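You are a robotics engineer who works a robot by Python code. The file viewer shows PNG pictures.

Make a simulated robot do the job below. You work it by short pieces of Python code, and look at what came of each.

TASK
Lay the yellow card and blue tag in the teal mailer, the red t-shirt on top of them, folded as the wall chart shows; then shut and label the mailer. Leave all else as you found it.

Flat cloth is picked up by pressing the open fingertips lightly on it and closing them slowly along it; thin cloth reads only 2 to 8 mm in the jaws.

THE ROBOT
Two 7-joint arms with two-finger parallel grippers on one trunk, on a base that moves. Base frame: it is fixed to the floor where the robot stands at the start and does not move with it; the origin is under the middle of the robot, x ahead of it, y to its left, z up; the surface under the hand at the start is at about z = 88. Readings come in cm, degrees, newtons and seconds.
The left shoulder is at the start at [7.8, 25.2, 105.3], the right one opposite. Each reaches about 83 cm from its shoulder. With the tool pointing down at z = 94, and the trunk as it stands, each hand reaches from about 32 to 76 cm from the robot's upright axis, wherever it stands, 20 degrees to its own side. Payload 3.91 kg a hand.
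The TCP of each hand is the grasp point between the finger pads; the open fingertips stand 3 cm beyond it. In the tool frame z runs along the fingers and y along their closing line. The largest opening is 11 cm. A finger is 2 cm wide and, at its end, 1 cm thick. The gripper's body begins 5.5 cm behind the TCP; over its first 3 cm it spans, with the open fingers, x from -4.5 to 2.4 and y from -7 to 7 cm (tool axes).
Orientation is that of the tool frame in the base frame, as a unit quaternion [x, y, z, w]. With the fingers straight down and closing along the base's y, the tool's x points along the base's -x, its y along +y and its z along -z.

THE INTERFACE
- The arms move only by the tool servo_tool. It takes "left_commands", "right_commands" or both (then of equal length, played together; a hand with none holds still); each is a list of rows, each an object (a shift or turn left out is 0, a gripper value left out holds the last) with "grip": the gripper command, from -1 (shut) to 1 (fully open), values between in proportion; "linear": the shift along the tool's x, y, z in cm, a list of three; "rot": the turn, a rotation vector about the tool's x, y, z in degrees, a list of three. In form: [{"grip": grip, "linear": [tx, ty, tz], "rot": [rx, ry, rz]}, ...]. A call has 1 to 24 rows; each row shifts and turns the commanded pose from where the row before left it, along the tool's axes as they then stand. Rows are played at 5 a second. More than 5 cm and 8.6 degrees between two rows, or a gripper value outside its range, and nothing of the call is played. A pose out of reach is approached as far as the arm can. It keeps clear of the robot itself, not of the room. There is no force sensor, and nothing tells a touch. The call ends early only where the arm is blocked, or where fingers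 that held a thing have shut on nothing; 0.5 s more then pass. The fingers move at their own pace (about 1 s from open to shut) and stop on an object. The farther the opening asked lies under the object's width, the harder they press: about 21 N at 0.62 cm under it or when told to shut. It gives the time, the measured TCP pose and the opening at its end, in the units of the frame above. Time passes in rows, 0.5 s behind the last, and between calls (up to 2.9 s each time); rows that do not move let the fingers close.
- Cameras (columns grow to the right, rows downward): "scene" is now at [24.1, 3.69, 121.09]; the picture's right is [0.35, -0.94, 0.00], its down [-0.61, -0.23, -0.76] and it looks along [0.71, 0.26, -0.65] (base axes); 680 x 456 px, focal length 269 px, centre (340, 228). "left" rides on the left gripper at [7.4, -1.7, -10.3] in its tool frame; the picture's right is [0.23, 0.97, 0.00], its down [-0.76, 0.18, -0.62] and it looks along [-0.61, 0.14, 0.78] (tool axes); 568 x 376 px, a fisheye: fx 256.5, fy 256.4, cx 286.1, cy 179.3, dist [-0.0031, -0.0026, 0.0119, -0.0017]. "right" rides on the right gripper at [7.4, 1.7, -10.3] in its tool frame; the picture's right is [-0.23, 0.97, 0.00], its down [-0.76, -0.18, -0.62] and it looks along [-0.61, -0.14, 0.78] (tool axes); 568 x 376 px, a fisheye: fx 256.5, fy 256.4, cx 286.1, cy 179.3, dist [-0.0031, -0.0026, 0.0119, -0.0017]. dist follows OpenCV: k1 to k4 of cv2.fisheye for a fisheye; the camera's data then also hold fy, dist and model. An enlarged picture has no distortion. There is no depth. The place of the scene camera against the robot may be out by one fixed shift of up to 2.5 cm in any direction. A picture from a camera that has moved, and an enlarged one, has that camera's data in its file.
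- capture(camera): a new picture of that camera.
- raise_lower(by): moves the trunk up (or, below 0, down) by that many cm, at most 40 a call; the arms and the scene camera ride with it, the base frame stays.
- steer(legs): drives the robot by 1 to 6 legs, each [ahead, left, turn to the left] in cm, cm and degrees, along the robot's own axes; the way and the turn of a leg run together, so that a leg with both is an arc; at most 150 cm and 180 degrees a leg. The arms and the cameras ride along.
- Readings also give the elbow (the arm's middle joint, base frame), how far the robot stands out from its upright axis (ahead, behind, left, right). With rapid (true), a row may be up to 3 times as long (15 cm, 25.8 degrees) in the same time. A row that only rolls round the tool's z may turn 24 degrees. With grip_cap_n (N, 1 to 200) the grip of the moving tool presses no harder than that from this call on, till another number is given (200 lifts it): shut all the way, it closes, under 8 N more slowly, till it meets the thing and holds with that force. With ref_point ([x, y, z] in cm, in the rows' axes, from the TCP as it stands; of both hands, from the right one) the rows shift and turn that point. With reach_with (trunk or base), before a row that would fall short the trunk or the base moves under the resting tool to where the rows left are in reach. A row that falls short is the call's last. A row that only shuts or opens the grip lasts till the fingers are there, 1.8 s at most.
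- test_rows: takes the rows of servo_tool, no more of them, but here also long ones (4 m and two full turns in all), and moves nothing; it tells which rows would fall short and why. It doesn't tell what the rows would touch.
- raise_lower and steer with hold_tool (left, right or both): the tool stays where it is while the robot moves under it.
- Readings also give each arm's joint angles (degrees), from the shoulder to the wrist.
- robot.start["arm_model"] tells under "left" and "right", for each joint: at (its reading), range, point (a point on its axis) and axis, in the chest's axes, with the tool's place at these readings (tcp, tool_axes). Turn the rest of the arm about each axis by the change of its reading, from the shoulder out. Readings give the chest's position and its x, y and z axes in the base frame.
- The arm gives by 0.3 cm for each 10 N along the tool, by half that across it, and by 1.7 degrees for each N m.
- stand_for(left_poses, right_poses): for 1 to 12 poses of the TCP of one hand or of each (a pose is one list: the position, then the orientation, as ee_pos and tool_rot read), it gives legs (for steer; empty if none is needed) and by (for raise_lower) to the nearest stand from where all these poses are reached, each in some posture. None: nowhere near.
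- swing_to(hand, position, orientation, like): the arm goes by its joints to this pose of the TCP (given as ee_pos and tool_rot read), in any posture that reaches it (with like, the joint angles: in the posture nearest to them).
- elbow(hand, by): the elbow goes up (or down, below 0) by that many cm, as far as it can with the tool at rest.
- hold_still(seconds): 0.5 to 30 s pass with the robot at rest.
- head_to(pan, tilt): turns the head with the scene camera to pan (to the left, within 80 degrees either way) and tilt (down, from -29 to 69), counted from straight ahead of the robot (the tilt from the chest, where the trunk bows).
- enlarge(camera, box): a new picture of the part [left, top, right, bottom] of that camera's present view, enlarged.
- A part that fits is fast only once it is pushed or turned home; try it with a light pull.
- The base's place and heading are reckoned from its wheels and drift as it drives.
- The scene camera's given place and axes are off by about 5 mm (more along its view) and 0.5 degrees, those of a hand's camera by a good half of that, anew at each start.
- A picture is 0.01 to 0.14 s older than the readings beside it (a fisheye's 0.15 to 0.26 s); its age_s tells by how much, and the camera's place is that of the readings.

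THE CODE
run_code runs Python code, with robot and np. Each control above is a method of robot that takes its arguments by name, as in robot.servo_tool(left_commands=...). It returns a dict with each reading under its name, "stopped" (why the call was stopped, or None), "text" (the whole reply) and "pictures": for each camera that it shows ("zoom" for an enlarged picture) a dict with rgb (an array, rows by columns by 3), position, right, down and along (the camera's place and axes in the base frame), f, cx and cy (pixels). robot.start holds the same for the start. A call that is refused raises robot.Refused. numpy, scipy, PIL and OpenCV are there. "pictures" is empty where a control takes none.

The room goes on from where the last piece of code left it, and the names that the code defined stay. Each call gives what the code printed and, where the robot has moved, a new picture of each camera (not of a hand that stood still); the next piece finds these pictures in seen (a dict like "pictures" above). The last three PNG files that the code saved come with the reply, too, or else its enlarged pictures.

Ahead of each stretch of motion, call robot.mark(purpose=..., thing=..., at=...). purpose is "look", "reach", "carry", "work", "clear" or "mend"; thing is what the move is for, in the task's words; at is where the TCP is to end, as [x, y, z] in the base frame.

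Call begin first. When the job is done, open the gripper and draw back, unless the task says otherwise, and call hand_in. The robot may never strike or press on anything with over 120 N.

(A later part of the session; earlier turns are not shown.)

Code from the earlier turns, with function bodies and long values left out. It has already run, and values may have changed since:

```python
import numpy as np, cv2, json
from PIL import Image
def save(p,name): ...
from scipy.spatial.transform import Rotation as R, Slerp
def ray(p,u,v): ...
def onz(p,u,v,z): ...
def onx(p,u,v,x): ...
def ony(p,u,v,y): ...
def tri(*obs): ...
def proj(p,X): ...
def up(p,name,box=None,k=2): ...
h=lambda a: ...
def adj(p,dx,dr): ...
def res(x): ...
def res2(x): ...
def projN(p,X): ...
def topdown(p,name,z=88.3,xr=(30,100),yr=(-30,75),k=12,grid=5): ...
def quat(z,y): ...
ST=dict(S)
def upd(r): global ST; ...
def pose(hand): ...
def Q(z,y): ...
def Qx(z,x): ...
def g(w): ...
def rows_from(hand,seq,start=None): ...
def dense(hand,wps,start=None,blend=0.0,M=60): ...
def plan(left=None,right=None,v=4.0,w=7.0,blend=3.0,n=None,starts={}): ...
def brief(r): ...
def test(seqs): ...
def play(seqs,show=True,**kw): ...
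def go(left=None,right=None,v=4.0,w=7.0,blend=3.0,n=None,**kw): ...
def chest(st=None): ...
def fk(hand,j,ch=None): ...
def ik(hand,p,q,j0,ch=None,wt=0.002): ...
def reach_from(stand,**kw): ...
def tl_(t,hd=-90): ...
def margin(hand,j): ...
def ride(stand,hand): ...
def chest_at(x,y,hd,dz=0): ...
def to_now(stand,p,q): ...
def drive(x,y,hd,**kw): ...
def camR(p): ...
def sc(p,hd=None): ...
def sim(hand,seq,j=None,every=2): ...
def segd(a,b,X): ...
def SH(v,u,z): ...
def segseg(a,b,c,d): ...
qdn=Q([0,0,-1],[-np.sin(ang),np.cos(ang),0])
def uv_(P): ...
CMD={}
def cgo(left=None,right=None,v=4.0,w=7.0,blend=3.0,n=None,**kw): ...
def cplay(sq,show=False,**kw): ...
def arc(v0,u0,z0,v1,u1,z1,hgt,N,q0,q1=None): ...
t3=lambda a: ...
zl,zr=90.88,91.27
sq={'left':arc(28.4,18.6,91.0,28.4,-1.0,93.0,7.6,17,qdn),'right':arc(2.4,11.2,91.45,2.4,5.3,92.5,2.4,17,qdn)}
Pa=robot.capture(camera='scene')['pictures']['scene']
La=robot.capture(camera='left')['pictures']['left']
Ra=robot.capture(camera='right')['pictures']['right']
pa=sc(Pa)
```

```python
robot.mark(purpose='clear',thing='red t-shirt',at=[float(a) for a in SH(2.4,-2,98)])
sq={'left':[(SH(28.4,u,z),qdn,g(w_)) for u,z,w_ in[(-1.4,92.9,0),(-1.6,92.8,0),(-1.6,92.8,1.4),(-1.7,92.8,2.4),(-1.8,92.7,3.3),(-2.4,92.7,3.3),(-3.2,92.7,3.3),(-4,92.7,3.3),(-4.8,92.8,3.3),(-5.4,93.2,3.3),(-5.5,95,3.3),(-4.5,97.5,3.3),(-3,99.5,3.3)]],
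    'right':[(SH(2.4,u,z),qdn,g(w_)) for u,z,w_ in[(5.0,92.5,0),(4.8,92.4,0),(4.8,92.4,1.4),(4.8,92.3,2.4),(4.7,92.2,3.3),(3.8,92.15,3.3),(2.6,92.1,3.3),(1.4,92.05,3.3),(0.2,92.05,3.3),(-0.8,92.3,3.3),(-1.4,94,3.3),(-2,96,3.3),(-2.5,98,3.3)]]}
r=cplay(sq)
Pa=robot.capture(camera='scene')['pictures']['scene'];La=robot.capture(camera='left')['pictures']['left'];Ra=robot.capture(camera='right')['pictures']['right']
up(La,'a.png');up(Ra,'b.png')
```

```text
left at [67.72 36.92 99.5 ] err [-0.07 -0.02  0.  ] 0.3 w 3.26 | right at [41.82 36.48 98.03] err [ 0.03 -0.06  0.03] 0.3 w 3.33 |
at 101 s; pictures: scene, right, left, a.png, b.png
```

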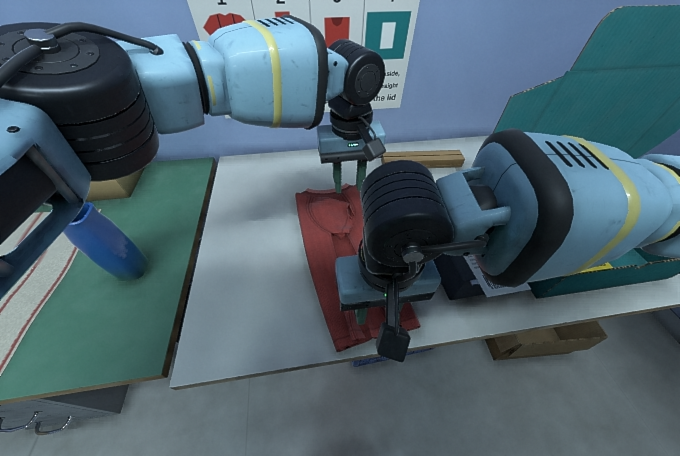

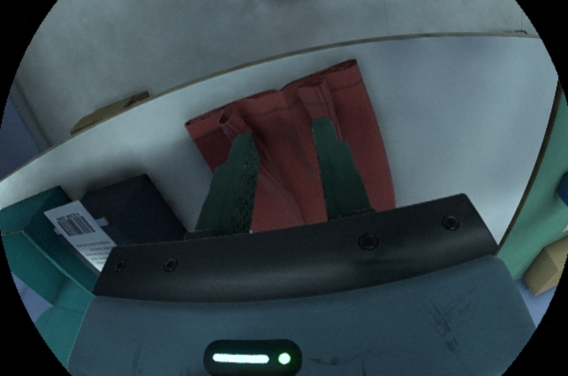

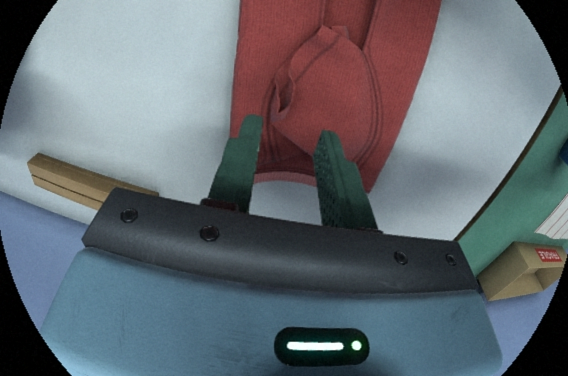

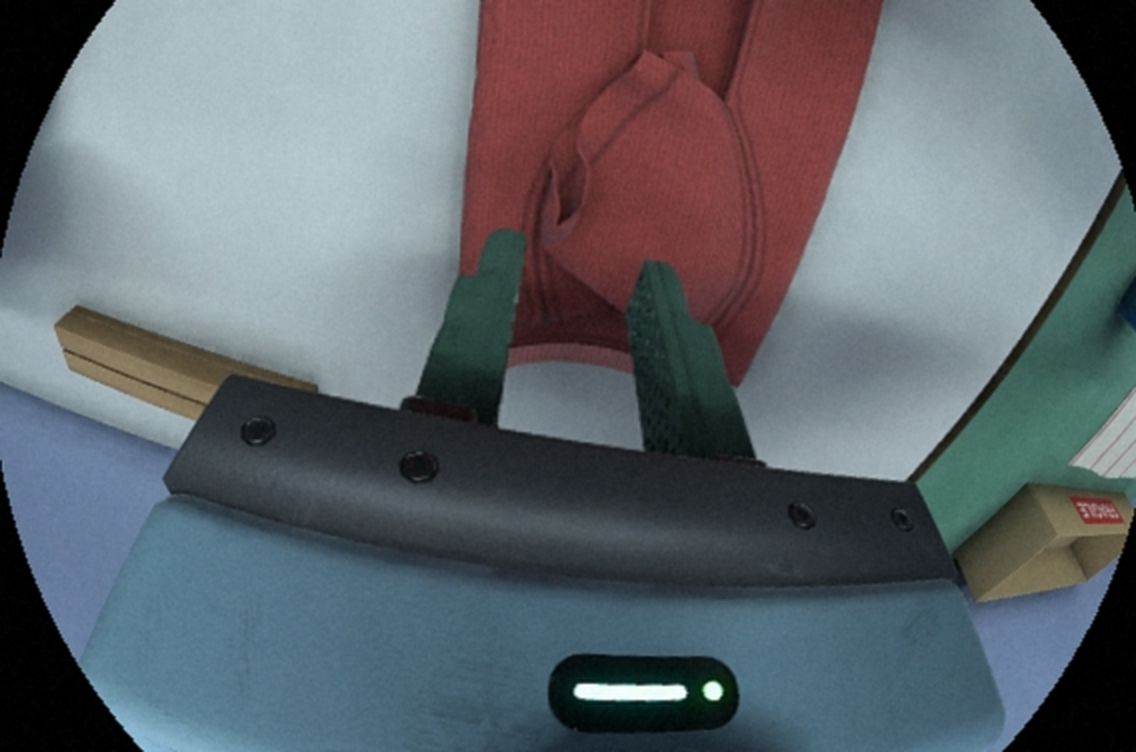

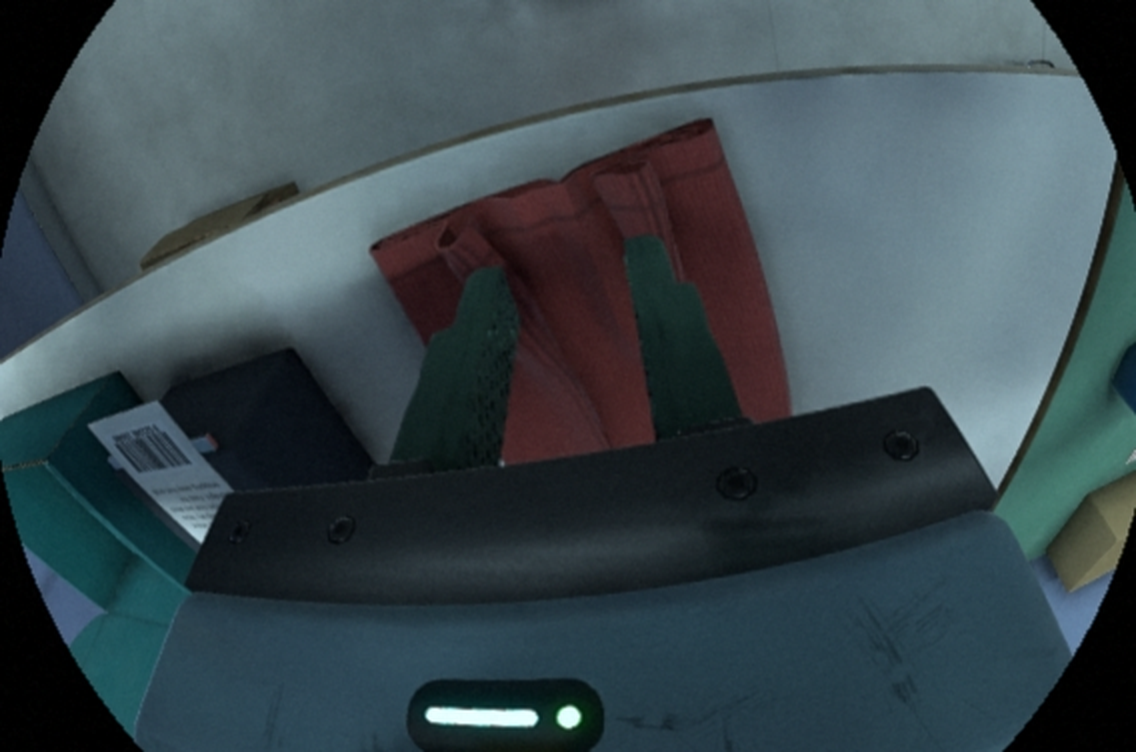

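```python
print('R hem',uv_(onz(Ra,*h((370,250)),88.7)),uv_(onz(Ra,*h((712,119)),88.7)),'edges',uv_(onz(Ra,*h((422,340)),88.6)),uv_(onz(Ra,*h((791,412)),88.6)))
print('L right',[uv_(onz(La,*h(x),88.35)) for x in[(481,2),(460,270)]],'left',[uv_(onz(La,*h(x),88.35)) for x in[(882,2),(830,175),(739,386)]])
CMD.clear()
robot.mark(purpose='reach',thing='red t-shirt, hem corners',at=[42,30,91.8])
r=drive(6.5,37.5,1)
r=upd(robot.head_to(pan=0,tilt=50))
def tq(t,yaw=0,pitch=0):
    """closing along the strip (tool y = +x), wrist leaning t deg to the left, then pitched (wrist back) and yawed"""
    return R.from_euler('z',yaw,degrees=True)*R.from_euler('y',-pitch,degrees=True)*R.from_euler('x',-t,degrees=True)*Q([0,0,-1],[1,0,0])
print(tq(20).apply([0,0,1]),tq(0,0,20).apply([0,0,1]))
for sep in (10,11,12,13):
  for tl,tr in((10,-10),(15,-15),(20,-15),(25,-15),(25,-20),(30,-5),(35,-5),(40,-5)):
    rr=robot.test_rows(left_commands=rows_from('left',[([55,50,103],tq(tl),None),([55,37+sep/2,92],tq(tl),None)]),right_commands=rows_from('right',[([42,28,100],tq(tr),None),([55,37-sep/2,92],tq(tr),None)]))
    print(sep,tl,tr,rr['text'].split('\nat ')[0][:150].replace('\n',' '))
```

```text
R hem [  2.14 -11.62] [0.08 3.55] edges [  7.41 -11.26] [17.06  6.88]
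L right [array([21.26, -8.41]), array([33.69, -7.49])] left [array([15.91,  7.52]), array([24.5 ,  8.22]), array([37.61,  8.91])]
t 102.6 stopped None
  left [66.0, 43.49, 99.55] [-0.15, 0.989, -0.002, 0.0] w 3.26 elb [43.59, 64.31, 122.61] j [116.2, 6.7, -105.3, 57.7, 103.3, -81.0, 65.6]
  right [41.11, 36.22, 98.02] [-0.149, 0.989, 0.002, -0.001] w 3.33 elb [43.7, 5.42, 118.4] j [108.0, 18.1, -93.0, 117.4, -93.2, 87.5, -97.0]
  base [6.03, 37.41, 0.9] chest [8.77, 37.64, 120.39]
[ 0.   -0.34 -0.94] [ 0.34  0.   -0.94]
10 10 -10 every row is in reach
10 15 -15 every row is in reach
10 20 -15 every row is in reach
10 25 -15 every row is in reach
10 25 -20 every row is in reach
10 30 -5 every row is in reach
10 35 -5 every row is in reach
10 40 -5 every row is in reach
11 10 -10 every row is in reach
11 15 -15 every row is in reach
11 20 -15 every row is in reach
11 25 -15 every row is in reach
11 25 -20 every row is in reach
11 30 -5 every row is in reach
11 35 -5 every row is in reach
11 40 -5 every row is in reach
12 10 -10 every row is in reach
12 15 -15 every row is in reach
12 20 -15 every row is in reach
12 25 -15 every row is in reach
12 25 -20 every row is in reach
12 30 -5 every row is in reach
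12 35 -5 every row is in reach
12 40 -5 every row is in reach
13 10 -10 every row is in reach
13 15 -15 every row is in reach
13 20 -15 every row is in reach
13 25 -15 every row is in reach
13 25 -20 every row is in reach
13 30 -5 every row is in reach
13 35 -5 every row is in reach
13 40 -5 every row is in reach
at 104 s; pictures: scene, right, left
```

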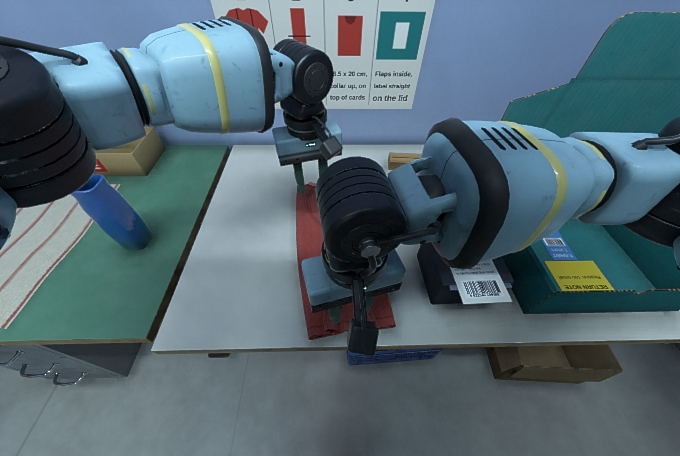

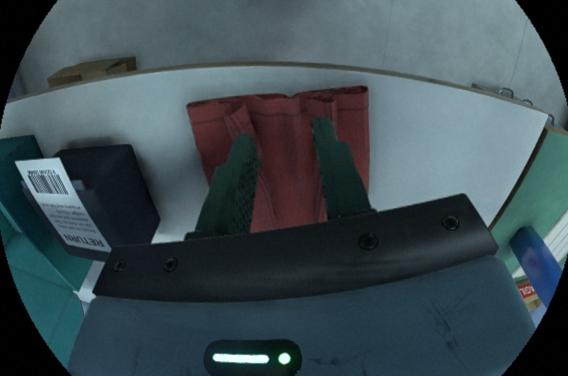

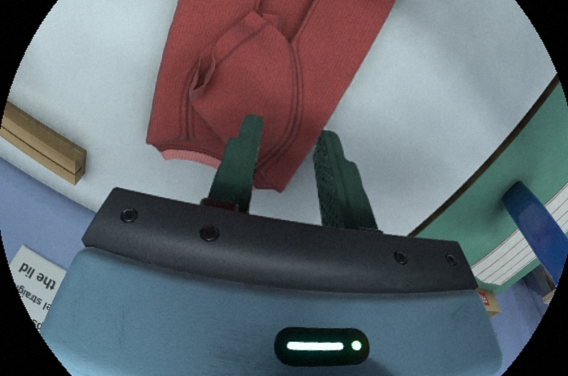

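```python
rr=robot.test_rows(left_commands=rows_from('left',[([55,50,103],tq(0),None),([55,39,92],tq(0),None)]),right_commands=rows_from('right',[([42,28,100],tq(0),None),([55,36,92],tq(0),None)]));print(rr['text'][:300])
from scipy.spatial import cKDTree
def boxpts(x,y,z,d=0.7):
    ax=[np.linspace(a,b,max(2,int((b-a)/d)+1)) for a,b in(x,y,z)];P=np.stack(np.meshgrid(*ax,indexing='ij'),-1).reshape(-1,3)
    m=np.zeros(len(P),bool)
    for i,(a,b) in enumerate((x,y,z)):m|=np.isclose(P[:,i],a)|np.isclose(P[:,i],b)
    return P[m]
def sph(c,r,n=150):
    i=np.arange(n)+.5;ph=np.arccos(1-2*i/n);th=np.pi*(1+5**.5)*i
    return np.array(c)+r*np.c_[np.cos(th)*np.sin(ph),np.sin(th)*np.sin(ph),np.cos(ph)]
def handpts(hand,w=3.3):
    sy=-1 if hand=='left' else 1
    P=[boxpts((-4.5,2.4),(-6.8,6.8),(-11,-5.5)),sph((0,0,-13),4),sph((0,0,-19),5.8,250),sph((8.3,1.9*sy,-11.5),2.4),sph((5.5,1.2*sy,-13.3),1.2,40)]
    for s_ in(-1,1):
        a,b=sorted((s_*w/2,s_*(w/2+1)));P.append(boxpts((-1,1),(a,b),(0,3),0.5))
        a,b=sorted((s_*w/2,s_*(w/2+2)));P.append(boxpts((-1.1,1.1),(a,b),(-5.5,0),0.5))
    return np.vstack(P)
def hw(hand,p,q,w=3.3): return q.apply(handpts(hand,w))+p
def armpts(hand,j,ch=None):
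    pts=fk(hand,j,ch)[2];e,w_=pts[3],pts[5];d=(e-w_)/np.linalg.norm(e-w_)
    return np.vstack([sph(w_+d*t,r_) for t,r_ in((5,4.5),(10,7.3),(14,6.8),(19,5),(24,5),(31,7))])
def dmin(A,B): return cKDTree(A).query(B)[0].min()
Pb=robot.capture(camera='scene')['pictures']['scene'];pb=sc(Pb)
im=cv2.resize(np.asarray(Pb['rgb']).astype(np.uint8),None,fx=2,fy=2,interpolation=cv2.INTER_CUBIC)
for hd_ in('left','right'):
    X=np.vstack([hw(hd_,*pose(hd_)),armpts(hd_,ST[hd_+'_joint angles'])])[::2];u,v=projN(pb,X)
    for a,b in zip(u,v):
        if abs(a)<2000 and abs(b)<2000:cv2.circle(im,(int(a*2),int(b*2)),1,(255,255,0),-1)
Image.fromarray(im).save('a.png')
for sep in (10,11,12,13):
    print(sep,[(tl,tr,round(dmin(hw('left',np.array([55,37+sep/2,92]),tq(tl)),hw('right',np.array([55,37-sep/2,92]),tq(tr))),1)) for tl,tr in((10,-10),(15,-15),(20,-15),(20,-20),(30,0),(35,0),(35,-5),(40,0))])
Lb=seen['left'];Rb=seen['right']
topdown(Rb,'b.png',z=88.7,xr=(35,60),yr=(22,52),k=30)
topdown(Lb,'c.png',z=88.4,xr=(55,85),yr=(25,55),k=30)
```

```text
left hand would fall short: row 2 (row 2: the arm would meet the other arm; short by 3.0 cm and 0.0 degrees; another posture of the arm reaches the last pose; with reach_with the robot looks for a place from which the rows are in reach)
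right hand would fall short: row 2 (row 2: the arm would meet t
10 [(10, -10, np.float64(0.2)), (15, -15, np.float64(1.4)), (20, -15, np.float64(2.4)), (20, -20, np.float64(3.6)), (30, 0, np.float64(0.4)), (35, 0, np.float64(1.2)), (35, -5, np.float64(2.4)), (40, 0, np.float64(1.9))]
11 [(10, -10, np.float64(0.3)), (15, -15, np.float64(2.3)), (20, -15, np.float64(3.3)), (20, -20, np.float64(4.5)), (30, 0, np.float64(1.2)), (35, 0, np.float64(2.0)), (35, -5, np.float64(3.2)), (40, 0, np.float64(2.6))]
12 [(10, -10, np.float64(1.1)), (15, -15, np.float64(3.3)), (20, -15, np.float64(4.2)), (20, -20, np.float64(5.5)), (30, 0, np.float64(2.1)), (35, 0, np.float64(2.8)), (35, -5, np.float64(4.0)), (40, 0, np.float64(3.4))]
13 [(10, -10, np.float64(2.1)), (15, -15, np.float64(4.2)), (20, -15, np.float64(5.2)), (20, -20, np.float64(6.4)), (30, 0, np.float64(2.9)), (35, 0, np.float64(3.6)), (35, -5, np.float64(4.8)), (40, 0, np.float64(4.1))]
at 104 s; pictures: scene, a.png, b.png, c.png
```

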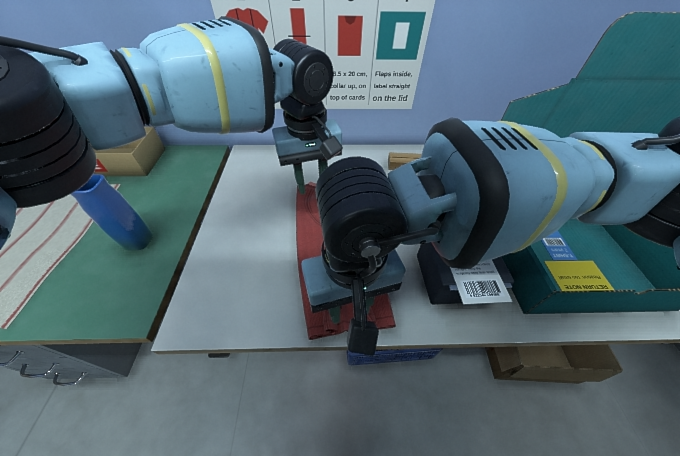

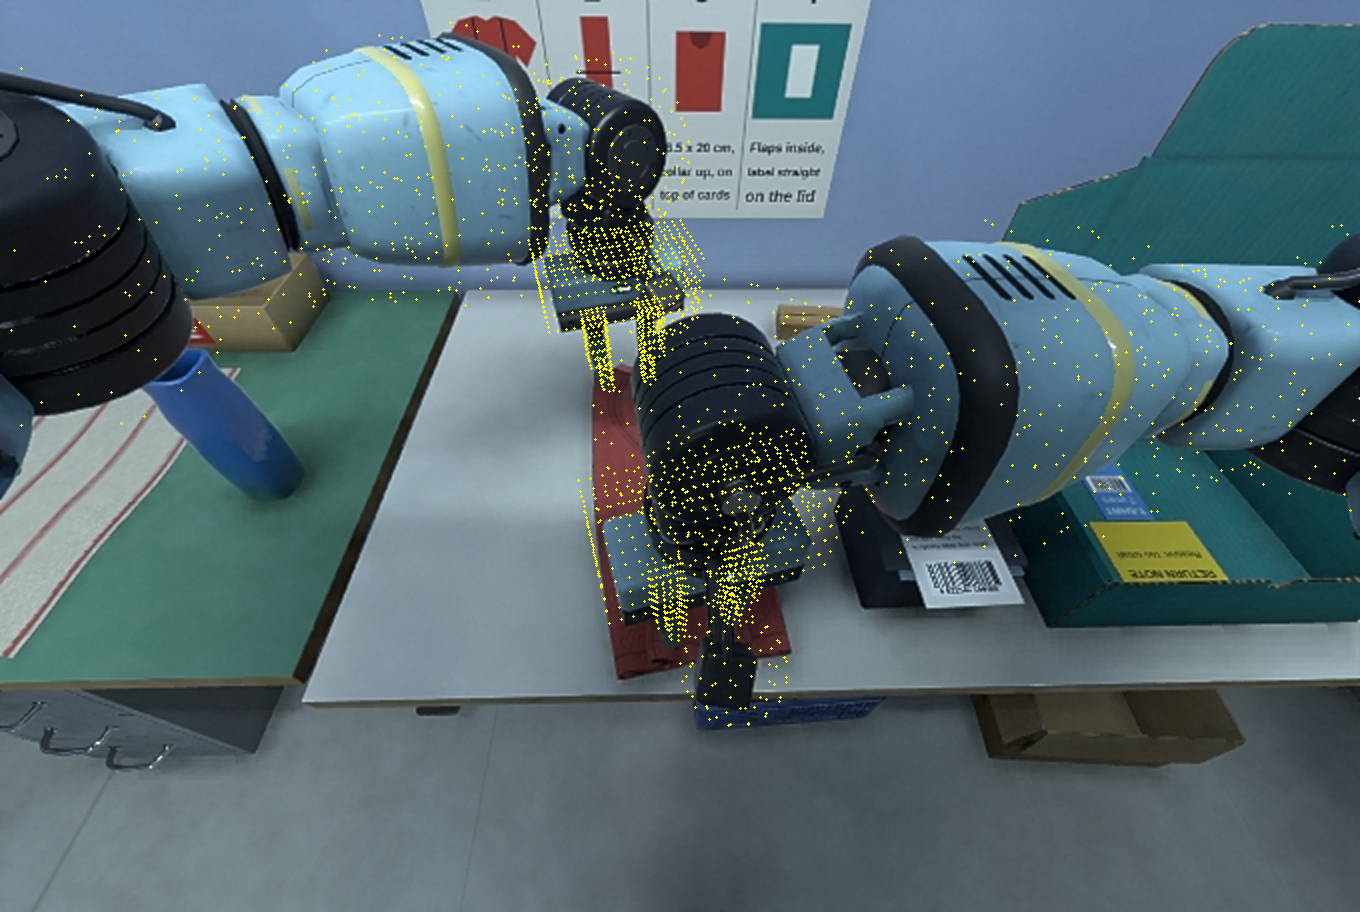

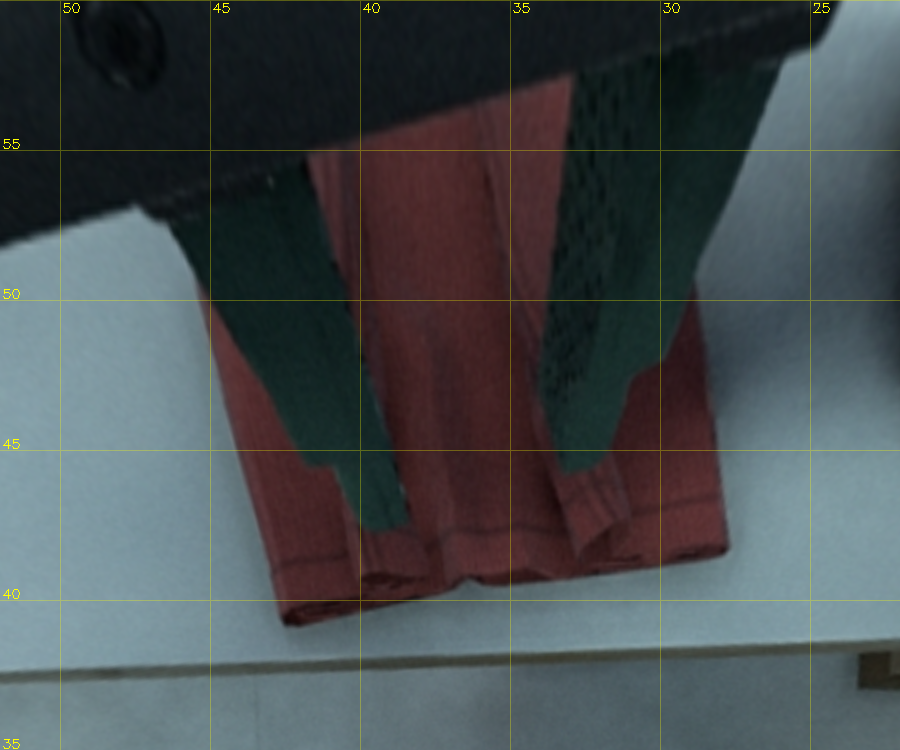

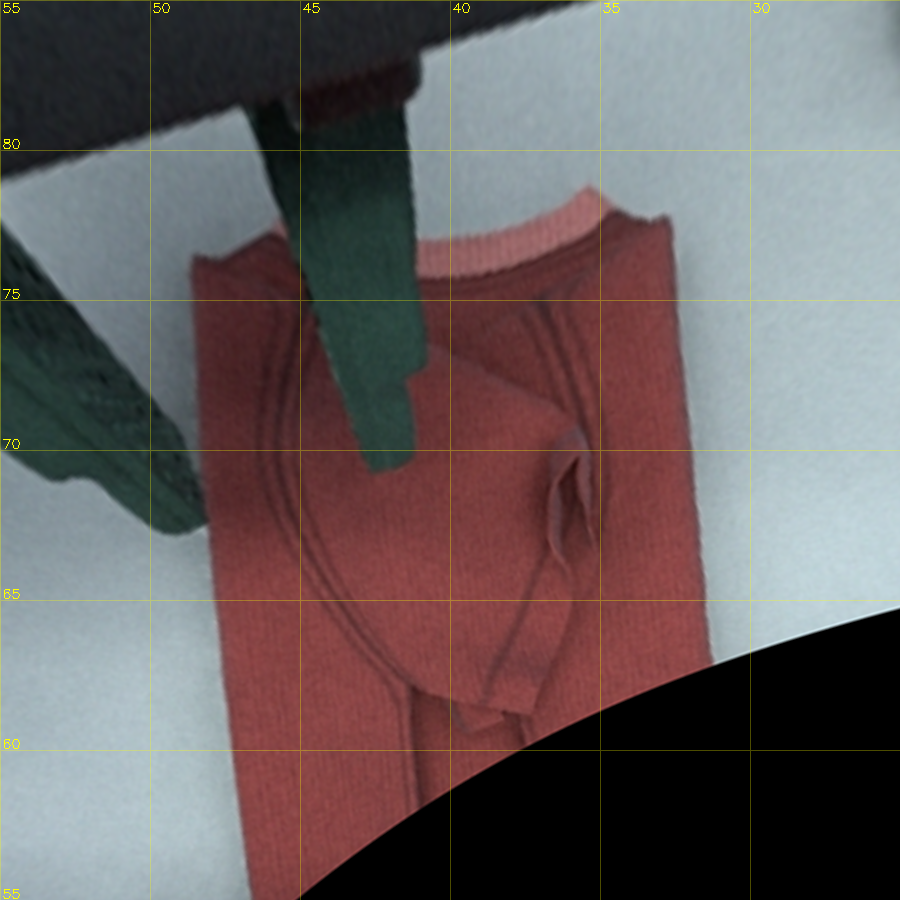

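```python
a9=np.radians(9.5);ev=np.array([np.cos(a9),np.sin(a9),0]);eu=np.array([-np.sin(a9),np.cos(a9),0])
gR=np.array([41.6,27.5,0])+2.4*ev+1.5*eu;gL=np.array([38.8,43.0,0])+2.4*ev-1.5*eu
qR=tq(-12,9.5);qL=tq(12,9.5)
def chk(sq,j=None):
    n=len(next(iter(sq.values())));J={k:np.array(ST[k+'_joint angles']) for k in('left','right')};o=[]
    for i in range(n):
        H={}
        for k in J:
            p,q=(sq[k][i][:2] if k in sq else pose(k))
            if k in sq:J[k],e=ik(k,p,q,J[k],wt=0.01)
            H[k]=np.vstack([hw(k,p,q),armpts(k,J[k])])
        o.append(round(float(dmin(H['left'],H['right'])),1))
    print('clear',o);print({k:J[k].round(0) for k in J})
sq=plan(left=[(gL+[5,5,99],qL,g(3.8)),(gL+[0,0,95.5],qL,g(3.8))],right=[(gR+[0,0,97],qR,g(3.8)),(gR+[0,0,95.5],qR,g(3.8))])
chk(sq);test(sq)
```

```text
clear [9.6, 8.2, 5.7, 4.0, 4.2, 5.0, 4.2, 4.8, 4.9, 4.4, 3.4, 4.3, 2.9, 3.5, 5.3, 5.2, 3.6, 2.7]
{'left': array([ 114.,   27., -105.,  124.,   82.,  -65.,   17.]), 'right': array([100.,  37., -90., 122., -97.,  78., -14.])}
TEST 18 rows: every row is in reach
at 104 s; pictures: scene
```

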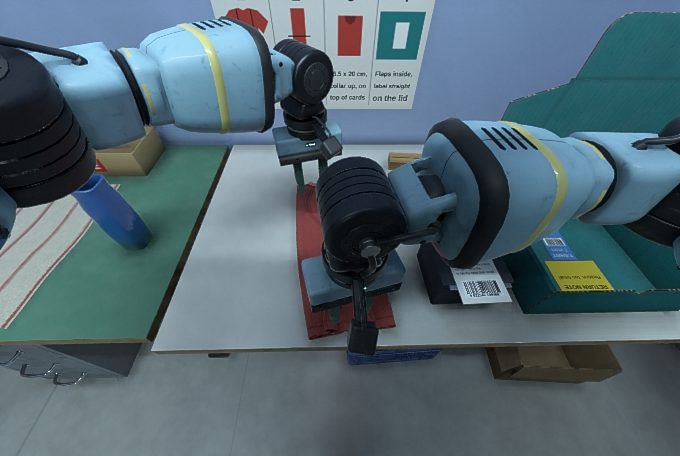

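```python
r=cplay(sq,show=True)
La=robot.capture(camera='left')['pictures']['left'];Ra=robot.capture(camera='right')['pictures']['right']
topdown(Ra,'a.png',z=88.8,xr=(35,60),yr=(22,52),k=30)
topdown(La,'b.png',z=88.5,xr=(35,60),yr=(22,52),k=30)
```

```text
left at [41.46 41.9  95.47] err [ 0.05 -0.02 -0.03] 0.1 w 3.86 | right at [43.7  29.34 95.57] err [-0.02 -0.04  0.07] 0.1 w 3.64 |
t 107.7 stopped None
  left [41.46, 41.9, 95.47] [0.642, 0.76, -0.067, 0.08] w 3.86 elb [41.11, 75.71, 121.48] j [114.9, 27.0, -105.8, 124.3, 82.3, -64.9, 17.2]
  right [43.7, 29.34, 95.57] [0.642, 0.76, 0.067, -0.08] w 3.64 elb [39.19, -5.01, 114.89] j [100.3, 37.2, -89.5, 122.3, -96.5, 77.9, -14.1]
  base [6.03, 37.37, 0.9] chest [8.81, 37.55, 120.35]
at 108 s; pictures: scene, right, left, a.png, b.png
```

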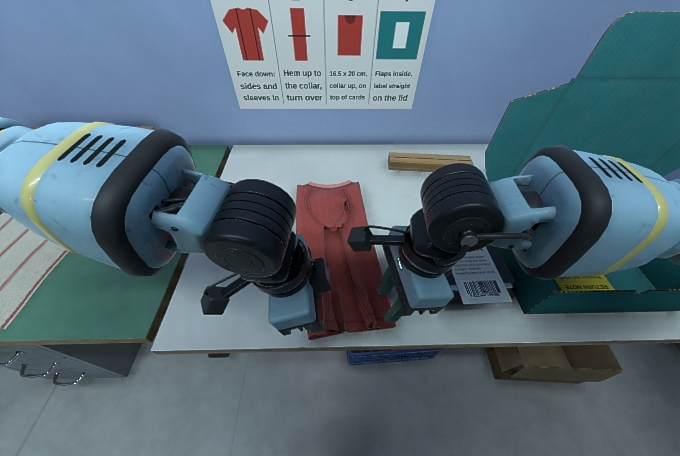

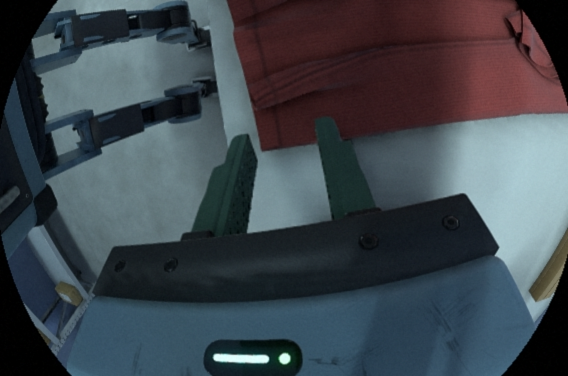

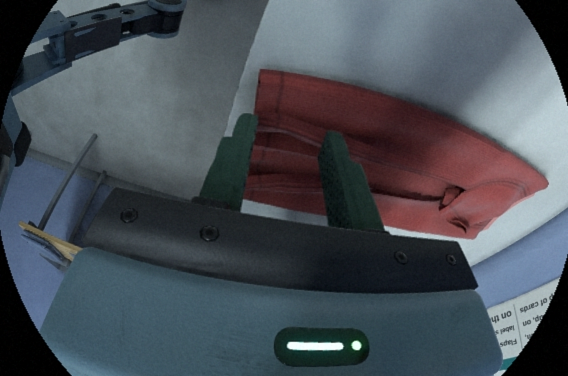

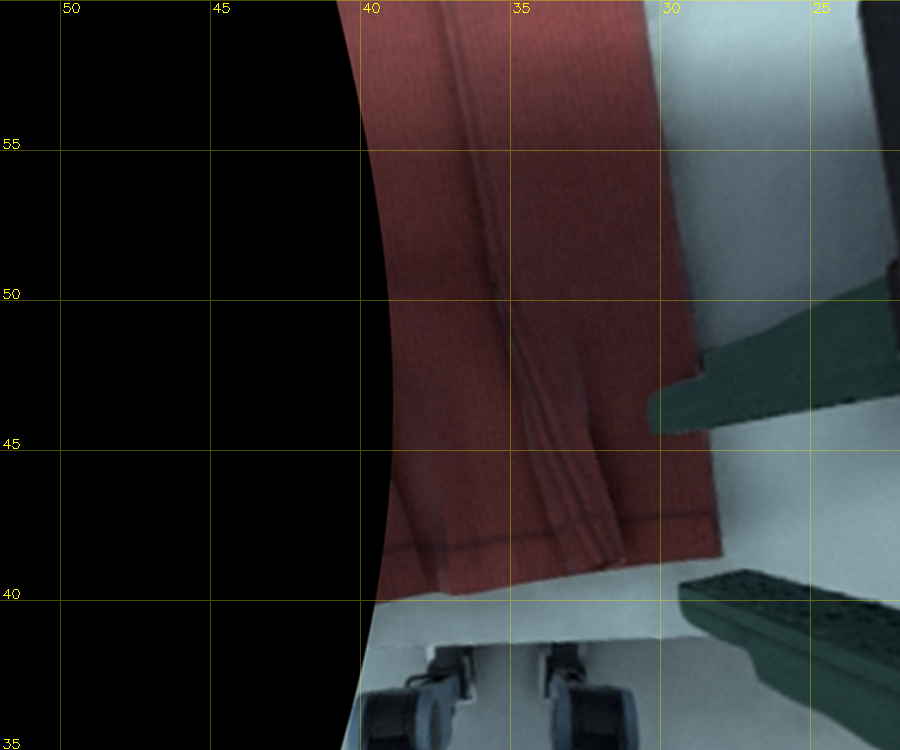

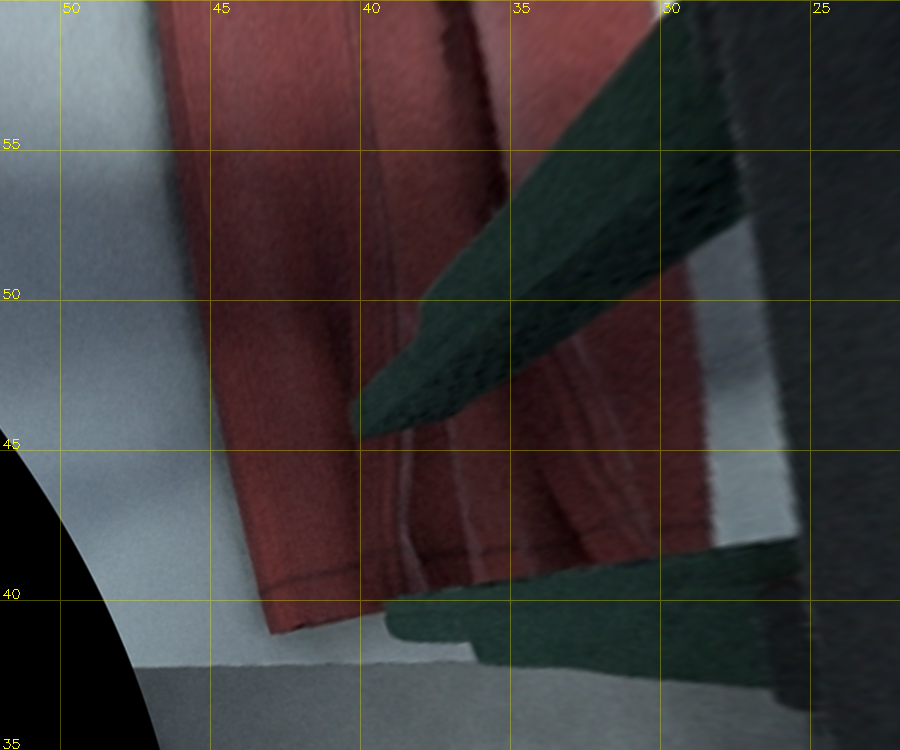

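```python
gR=gR+[-0.15,0.3,0];gL=gL+[0.05,-0.1,0]
r=cgo(left=[(gL+[0,0,91.6],qL)],right=[(gR+[0,0,91.9],qR)],v=2)
r=cgo(left=[(gL+[0,0,91.25],qL)],right=[(gR+[0,0,91.55],qR)],n=1)
ZL=robot.enlarge(camera='left',box=[200,40,400,240])['pictures']['zoom'];ZR=robot.enlarge(camera='right',box=[190,40,390,240])['pictures']['zoom']
```

```text
left at [41.47 41.79 91.6 ] err [ 0.01 -0.03  0.  ] 0.1 w 3.76 | right at [43.58 29.65 91.96] err [ 0.01 -0.03  0.06] 0.1 w 3.64 |
 left at [41.47 41.77 91.37] err [ 0.01 -0.05  0.12] 0.1 w 3.76 | right at [43.61 29.67 91.79] err [ 0.04 -0.01  0.24] 0.2 w 3.62 |
at 109 s; pictures: scene, right, left, 300_zoom.png, 301_zoom.png
```

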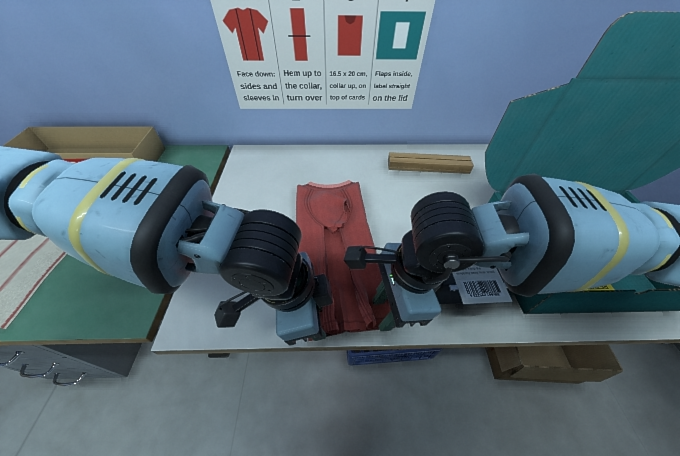

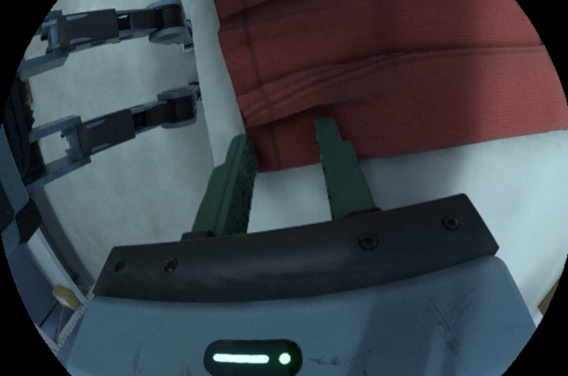

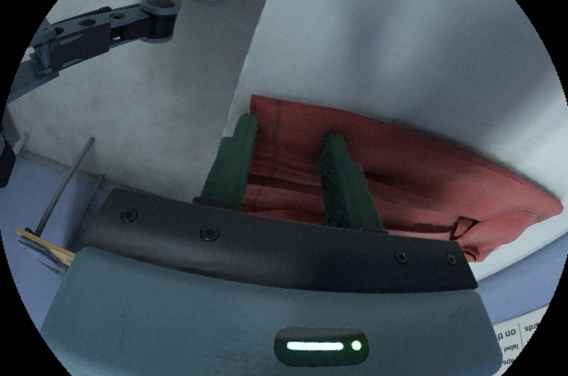

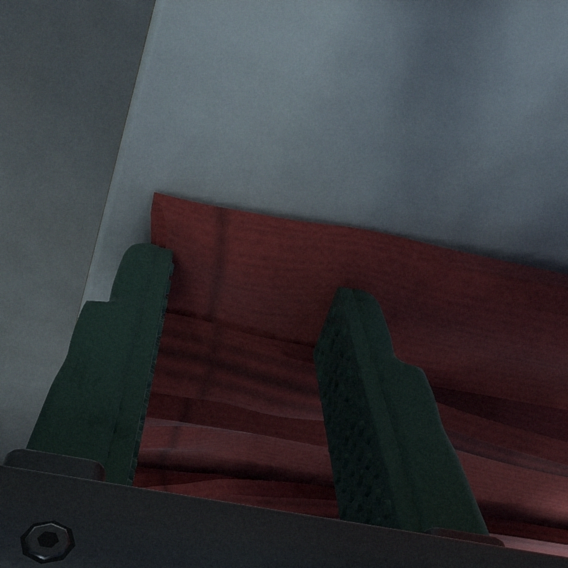

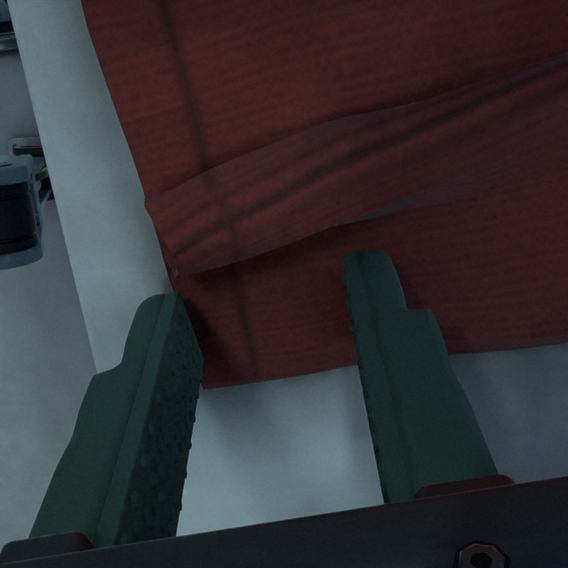

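```python
sq={'left':[],'right':[]}
for i,w_ in enumerate([3.4,3.0,2.6,2.2,1.8,1.4,0.0,0.0,0.0]):
    we=max(w_,0.9)
    sq['left'].append((gL+ev*(3.8-we)/2+[0,0,91.2],qL,g(w_)))
    sq['right'].append((gR+ev*(3.8-we)/2+[0,0,91.6],qR,g(w_)))
r=cplay(sq,grip_cap_n=25)
ZL=robot.enlarge(camera='left',box=[190,40,390,240])['pictures']['zoom'];ZR=robot.enlarge(camera='right',box=[180,30,380,230])['pictures']['zoom']
```

```text
left at [42.87 42.   91.35] err [-0.02 -0.06  0.15] 0.3 w 0.49 | right at [44.92 29.89 91.78] err [-0.08 -0.02  0.18] 0.4 w 0.44 |
at 111 s; pictures: scene, right, left, 304_zoom.png, 305_zoom.png
```

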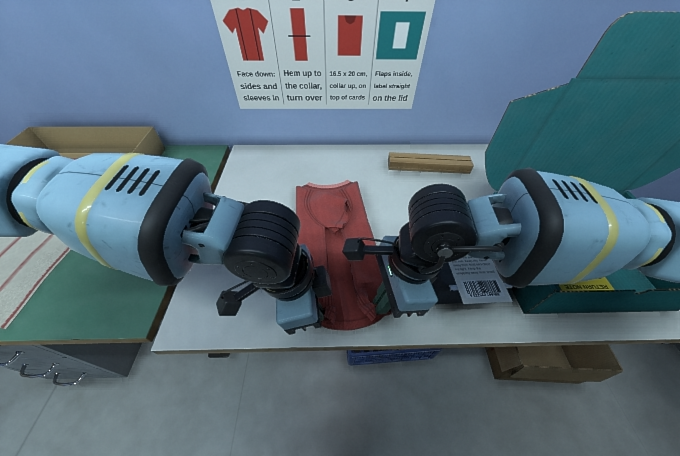

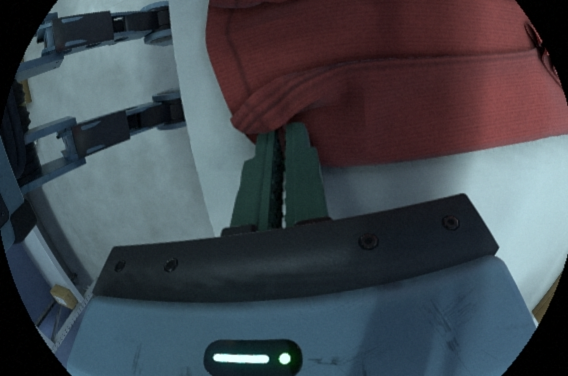

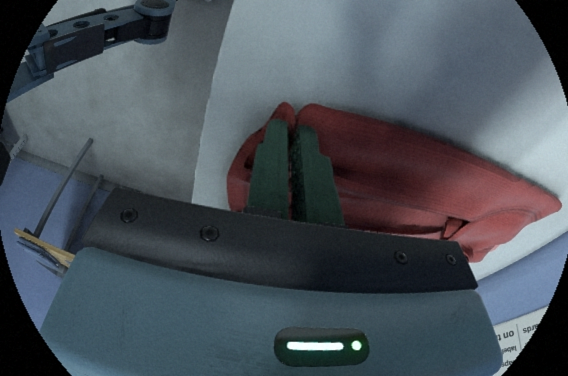

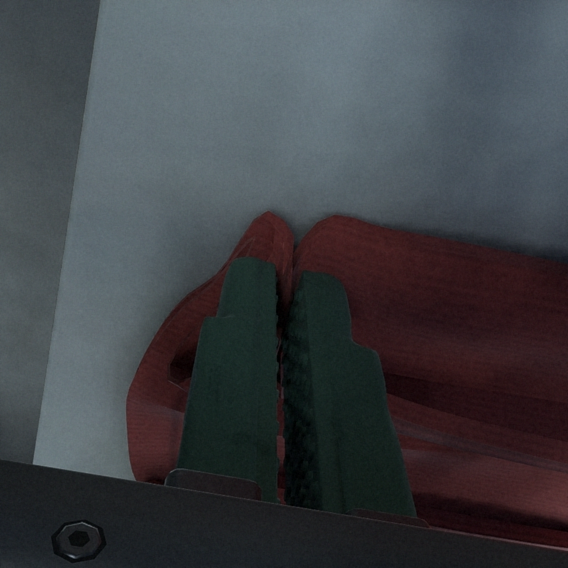

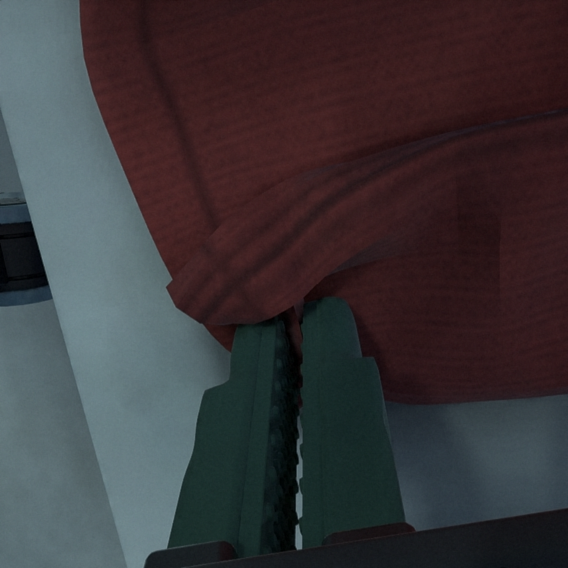

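```python
pb=sc(seen['scene'])
Zs=sc(robot.enlarge(camera='scene',box=[280,170,390,260])['pictures']['zoom'])
cl=[onz(pb,*x,88.5) for x in[(297,186),(359,182),(296,218),(368,225),(307,182),(350,180)]];print(np.array(cl))
a5=np.radians(5.5);ev=np.array([np.cos(a5),np.sin(a5),0]);eu=np.array([-np.sin(a5),np.cos(a5),0])
C40=np.array([79.0,40.45,0])
def SV(v,u,z): return C40+(v-40)*ev+u*eu+[0,0,z]
qR=tq(-12,5.5);qL=tq(12,5.5)
robot.mark(purpose='work',thing='red t-shirt, hem up to the collar',at=[float(a) for a in SV(39.5,-6.6,93)])
r=cgo(left=[(SV(5.5,5.4,94),qL),(SV(15,6.55,103),qL)],right=[(SV(5.5,-7.3,94.4),qR),(SV(15,-6.55,103.4),qR)],v=2,blend=1.5)
```

```text
[[76.69 48.99 88.5 ]
 [78.65 33.11 88.5 ]
 [65.67 47.97 88.5 ]
 [63.89 31.63 88.5 ]
 [78.31 46.58 88.5 ]
 [79.39 35.44 88.5 ]]
 left at [ 53.5   44.58 102.99] err [ 0.01  0.01 -0.01] 0.2 w 0.44 | right at [ 54.73  31.53 103.43] err [-0.01 -0.    0.03] 0.4 w 0.42 |
at 114 s; pictures: scene, right, left, 307_zoom.png
```

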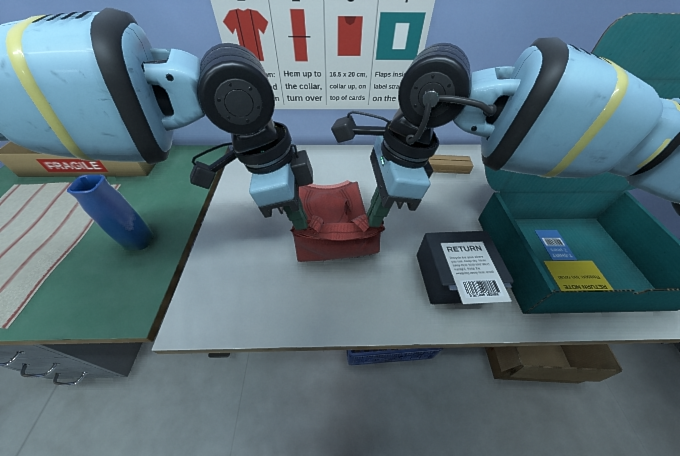

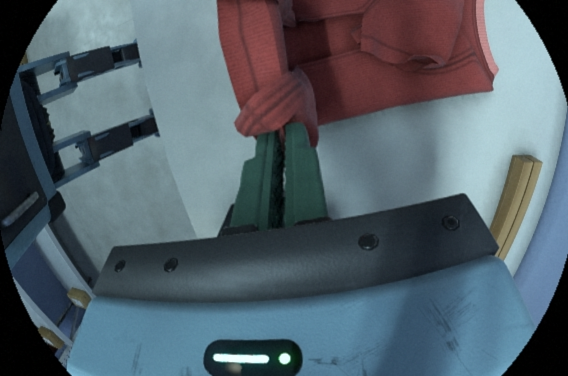

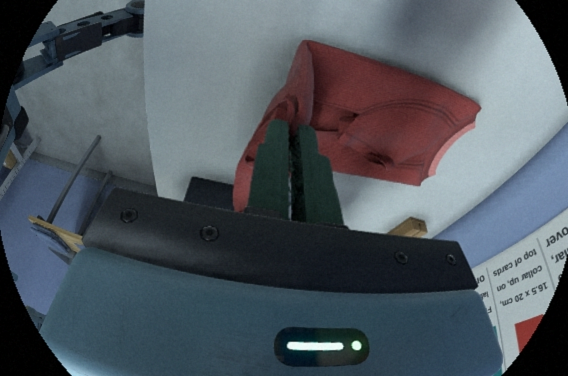

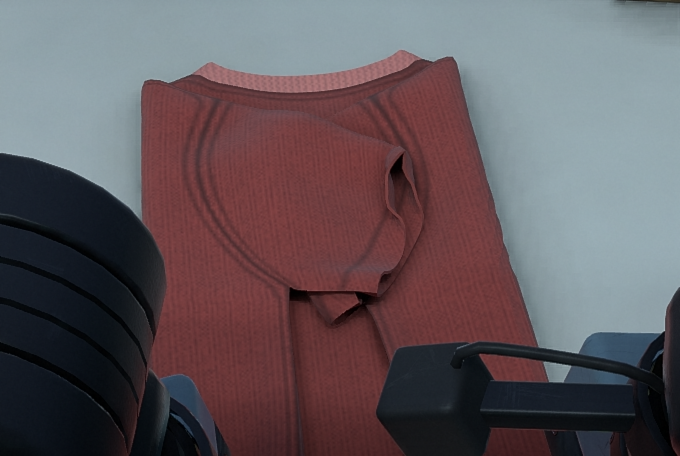

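```python
LIDP=np.array([[66.6,y,z] for y in np.arange(-22,4.7,1) for z in np.arange(97,126.7,1)]+[[66,y,z] for y in np.arange(4.5,12.4,1.1) for z in np.arange(102,116.5,1)]+[[67.6,y,z] for y in np.arange(-29.5,-22,1.1) for z in np.arange(102,116.5,1)])
VASE=np.vstack([sph((58.3,80.3,z),3.5,60) for z in range(91,104,2)])
for stand in [(17,47,0),(18,49,0),(16,46,8),(18,50,5),(20,48,0)]:
    ch=chest_at(*stand);J={k:np.array(ST[k+'_joint angles']) for k in('left','right')};print(stand)
    for v_,z_ in((15,103),(28,103),(35,97),(40,93),(43,96)):
        o=''
        for k,u_,q_ in(('left',6.55,qL),('right',-6.55,qR)):
            J[k],e=ik(k,SV(v_,u_,z_),q_,J[k],ch,wt=0.01);pts=fk(k,J[k],ch)[2]
            o+=f" {k} e{e:.1f} d{np.linalg.norm(pts[5]-pts[1]):.0f} elb{pts[3].round(0)} clr {dmin(armpts(k,J[k],ch),LIDP if k=='right' else VASE):.1f}"
        print('  ',v_,o)
```

```text
(17, 47, 0)
   15  left e0.0 d40 elb[ 54.  79. 126.] clr 13.2 right e0.0 d34 elb[ 45.  -2. 119.] clr 8.8
   28  left e0.0 d50 elb[ 54.  78. 124.] clr 11.1 right e0.0 d47 elb[ 50.   4. 119.] clr 2.6
   35  left e0.0 d56 elb[ 55.  75. 120.] clr 7.5 right e0.0 d54 elb[ 52.   9. 116.] clr 1.3
   40  left e0.0 d61 elb[ 55.  71. 117.] clr 6.8 right e0.0 d60 elb[ 54.  14. 114.] clr 3.4
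   43  left e0.0 d63 elb[ 55.  67. 118.] clr 9.8 right e0.0 d62 elb[ 55.  18. 116.] clr 5.1
(18, 49, 0)
   15  left e0.0 d40 elb[ 55.  79. 126.] clr 13.2 right e0.0 d33 elb[ 45.  -1. 119.] clr 9.1
   28  left e0.0 d50 elb[ 56.  79. 124.] clr 10.9 right e0.0 d46 elb[ 50.   4. 119.] clr 2.8
   35  left e0.0 d56 elb[ 56.  76. 120.] clr 7.2 right e0.0 d53 elb[ 52.   9. 116.] clr 1.3
   40  left e0.0 d61 elb[ 56.  72. 117.] clr 5.9 right e0.0 d58 elb[ 54.  14. 114.] clr 3.1
   43  left e0.0 d63 elb[ 55.  68. 118.] clr 8.9 right e0.0 d61 elb[ 55.  17. 116.] clr 4.2
(16, 46, 8)
   15  left e0.0 d43 elb[ 49.  79. 126.] clr 14.2 right e0.0 d32 elb[ 47.  -2. 119.] clr 8.2
   28  left e0.0 d54 elb[ 50.  76. 123.] clr 12.1 right e0.0 d45 elb[ 52.   3. 119.] clr 1.7
   35  left e0.0 d60 elb[ 50.  71. 119.] clr 9.6 right e0.0 d52 elb[ 54.   7. 116.] clr 0.7
   40  left e0.4 d64 elb[ 49.  62. 116.] clr 13.8 right e0.0 d57 elb[ 55.  12. 115.] clr 1.4
   43  left e2.1 d64 elb[ 49.  62. 117.] clr 15.0 right e0.0 d60 elb[ 56.  15. 116.] clr 2.0
(18, 50, 5)
   15  left e0.0 d43 elb[ 53.  79. 126.] clr 13.3 right e0.0 d31 elb[ 45.  -1. 119.] clr 9.0
   28  left e0.0 d52 elb[ 54.  78. 124.] clr 11.1 right e0.0 d43 elb[ 50.   4. 119.] clr 2.4
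   35  left e0.0 d58 elb[ 54.  74. 119.] clr 7.5 right e0.0 d51 elb[ 53.   8. 116.] clr 0.9
   40  left e0.1 d63 elb[ 53.  68. 116.] clr 8.3 right e0.0 d56 elb[ 55.  12. 115.] clr 1.9
   43  left e0.8 d64 elb[ 51.  63. 117.] clr 12.7 right e0.0 d59 elb[ 56.  15. 116.] clr 2.3
(20, 48, 0)
   15  left e0.0 d38 elb[ 57.  79. 126.] clr 13.1 right e0.0 d31 elb[ 47.  -2. 119.] clr 8.3
   28  left e0.0 d48 elb[ 57.  79. 124.] clr 10.9 right e0.0 d44 elb[ 51.   3. 119.] clr 1.8
   35  left e0.0 d54 elb[ 58.  77. 120.] clr 7.0 right e0.0 d51 elb[ 54.   7. 116.] clr 0.8
   40  left e0.0 d58 elb[ 58.  74. 117.] clr 5.3 right e0.0 d56 elb[ 55.  11. 114.] clr 1.3
   43  left e0.0 d61 elb[ 58.  71. 118.] clr 7.2 right e0.0 d59 elb[ 57.  14. 116.] clr 1.7
at 114 s; pictures: none, as the robot has not moved
```

```python
r=drive(17,47,-1,hold_tool='both')
r=upd(robot.elbow(hand='right',by=14));brief(r);CMD.clear()
J={k:np.array(ST[k+'_joint angles']) for k in('left','right')}
for v_,z_ in((15,103),(21,103.5),(28,102),(32,100),(35,97),(40,93),(43,96)):
    o=''
    for k,u_,q_ in(('left',6.55,qL),('right',-6.55,qR)):
        J[k],e=ik(k,SV(v_,u_,z_),q_,J[k],wt=0.01);pts=fk(k,J[k])[2]
        o+=f" {k} e{e:.1f} d{np.linalg.norm(pts[5]-pts[1]):.0f} elb{pts[3].round(0)} clr {dmin(armpts(k,J[k]),LIDP if k=='right' else VASE):.1f}"
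    print('  ',v_,o)
Pb=robot.capture(camera='scene')['pictures']['scene'];Lb=robot.capture(camera='left')['pictures']['left'];Rb=robot.capture(camera='right')['pictures']['right']
```

```text
t 117.9 stopped None
  left [53.63, 44.64, 102.94] [0.669, 0.736, -0.07, 0.075] w 0.44 elb [54.31, 78.99, 126.11] j [122.0, 17.8, -98.7, 115.8, 95.8, -69.1, 13.5]
  right [54.89, 31.6, 103.4] [0.669, 0.736, 0.068, -0.077] w 0.42 elb [45.41, -1.29, 118.6] j [106.3, 47.9, -81.5, 125.9, -84.6, 85.0, -18.6]
  base [17.06, 46.93, -1.0] chest [19.91, 47.09, 120.39]
t 119.7 stopped None
  left [53.64, 44.6, 102.92] [0.669, 0.736, -0.071, 0.074] w 0.44 elb [54.3, 79.01, 126.3] j [122.0, 17.7, -99.1, 115.7, 95.8, -68.7, 13.4]
  right [54.85, 31.59, 103.37] [0.667, 0.738, 0.068, -0.078] w 0.42 elb [44.19, 0.61, 131.81] j [140.3, 42.9, -121.1, 125.8, -71.4, 59.4, -24.5]
  base [17.06, 46.94, -1.0] chest [19.89, 47.05, 120.52]
   15  left e0.0 d39 elb[ 54.  79. 126.] clr 13.5 right e0.0 d34 elb[ 44.   1. 132.] clr 10.9
   21  left e0.0 d44 elb[ 54.  79. 126.] clr 12.7 right e0.0 d40 elb[ 46.   3. 131.] clr 8.0
   28  left e0.0 d49 elb[ 55.  78. 124.] clr 10.8 right e0.0 d47 elb[ 49.   6. 129.] clr 5.2
   32  left e0.0 d53 elb[ 55.  77. 122.] clr 9.4 right e0.0 d51 elb[ 51.   8. 127.] clr 3.7
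   35  left e0.0 d55 elb[ 55.  75. 120.] clr 7.7 right e0.0 d54 elb[ 52.  10. 124.] clr 2.9
   40  left e0.0 d60 elb[ 56.  71. 117.] clr 6.4 right e0.0 d60 elb[ 54.  15. 120.] clr 4.1
   43  left e0.0 d63 elb[ 55.  68. 118.] clr 9.2 right e0.0 d62 elb[ 55.  19. 120.] clr 6.1
at 120 s; pictures: scene
```

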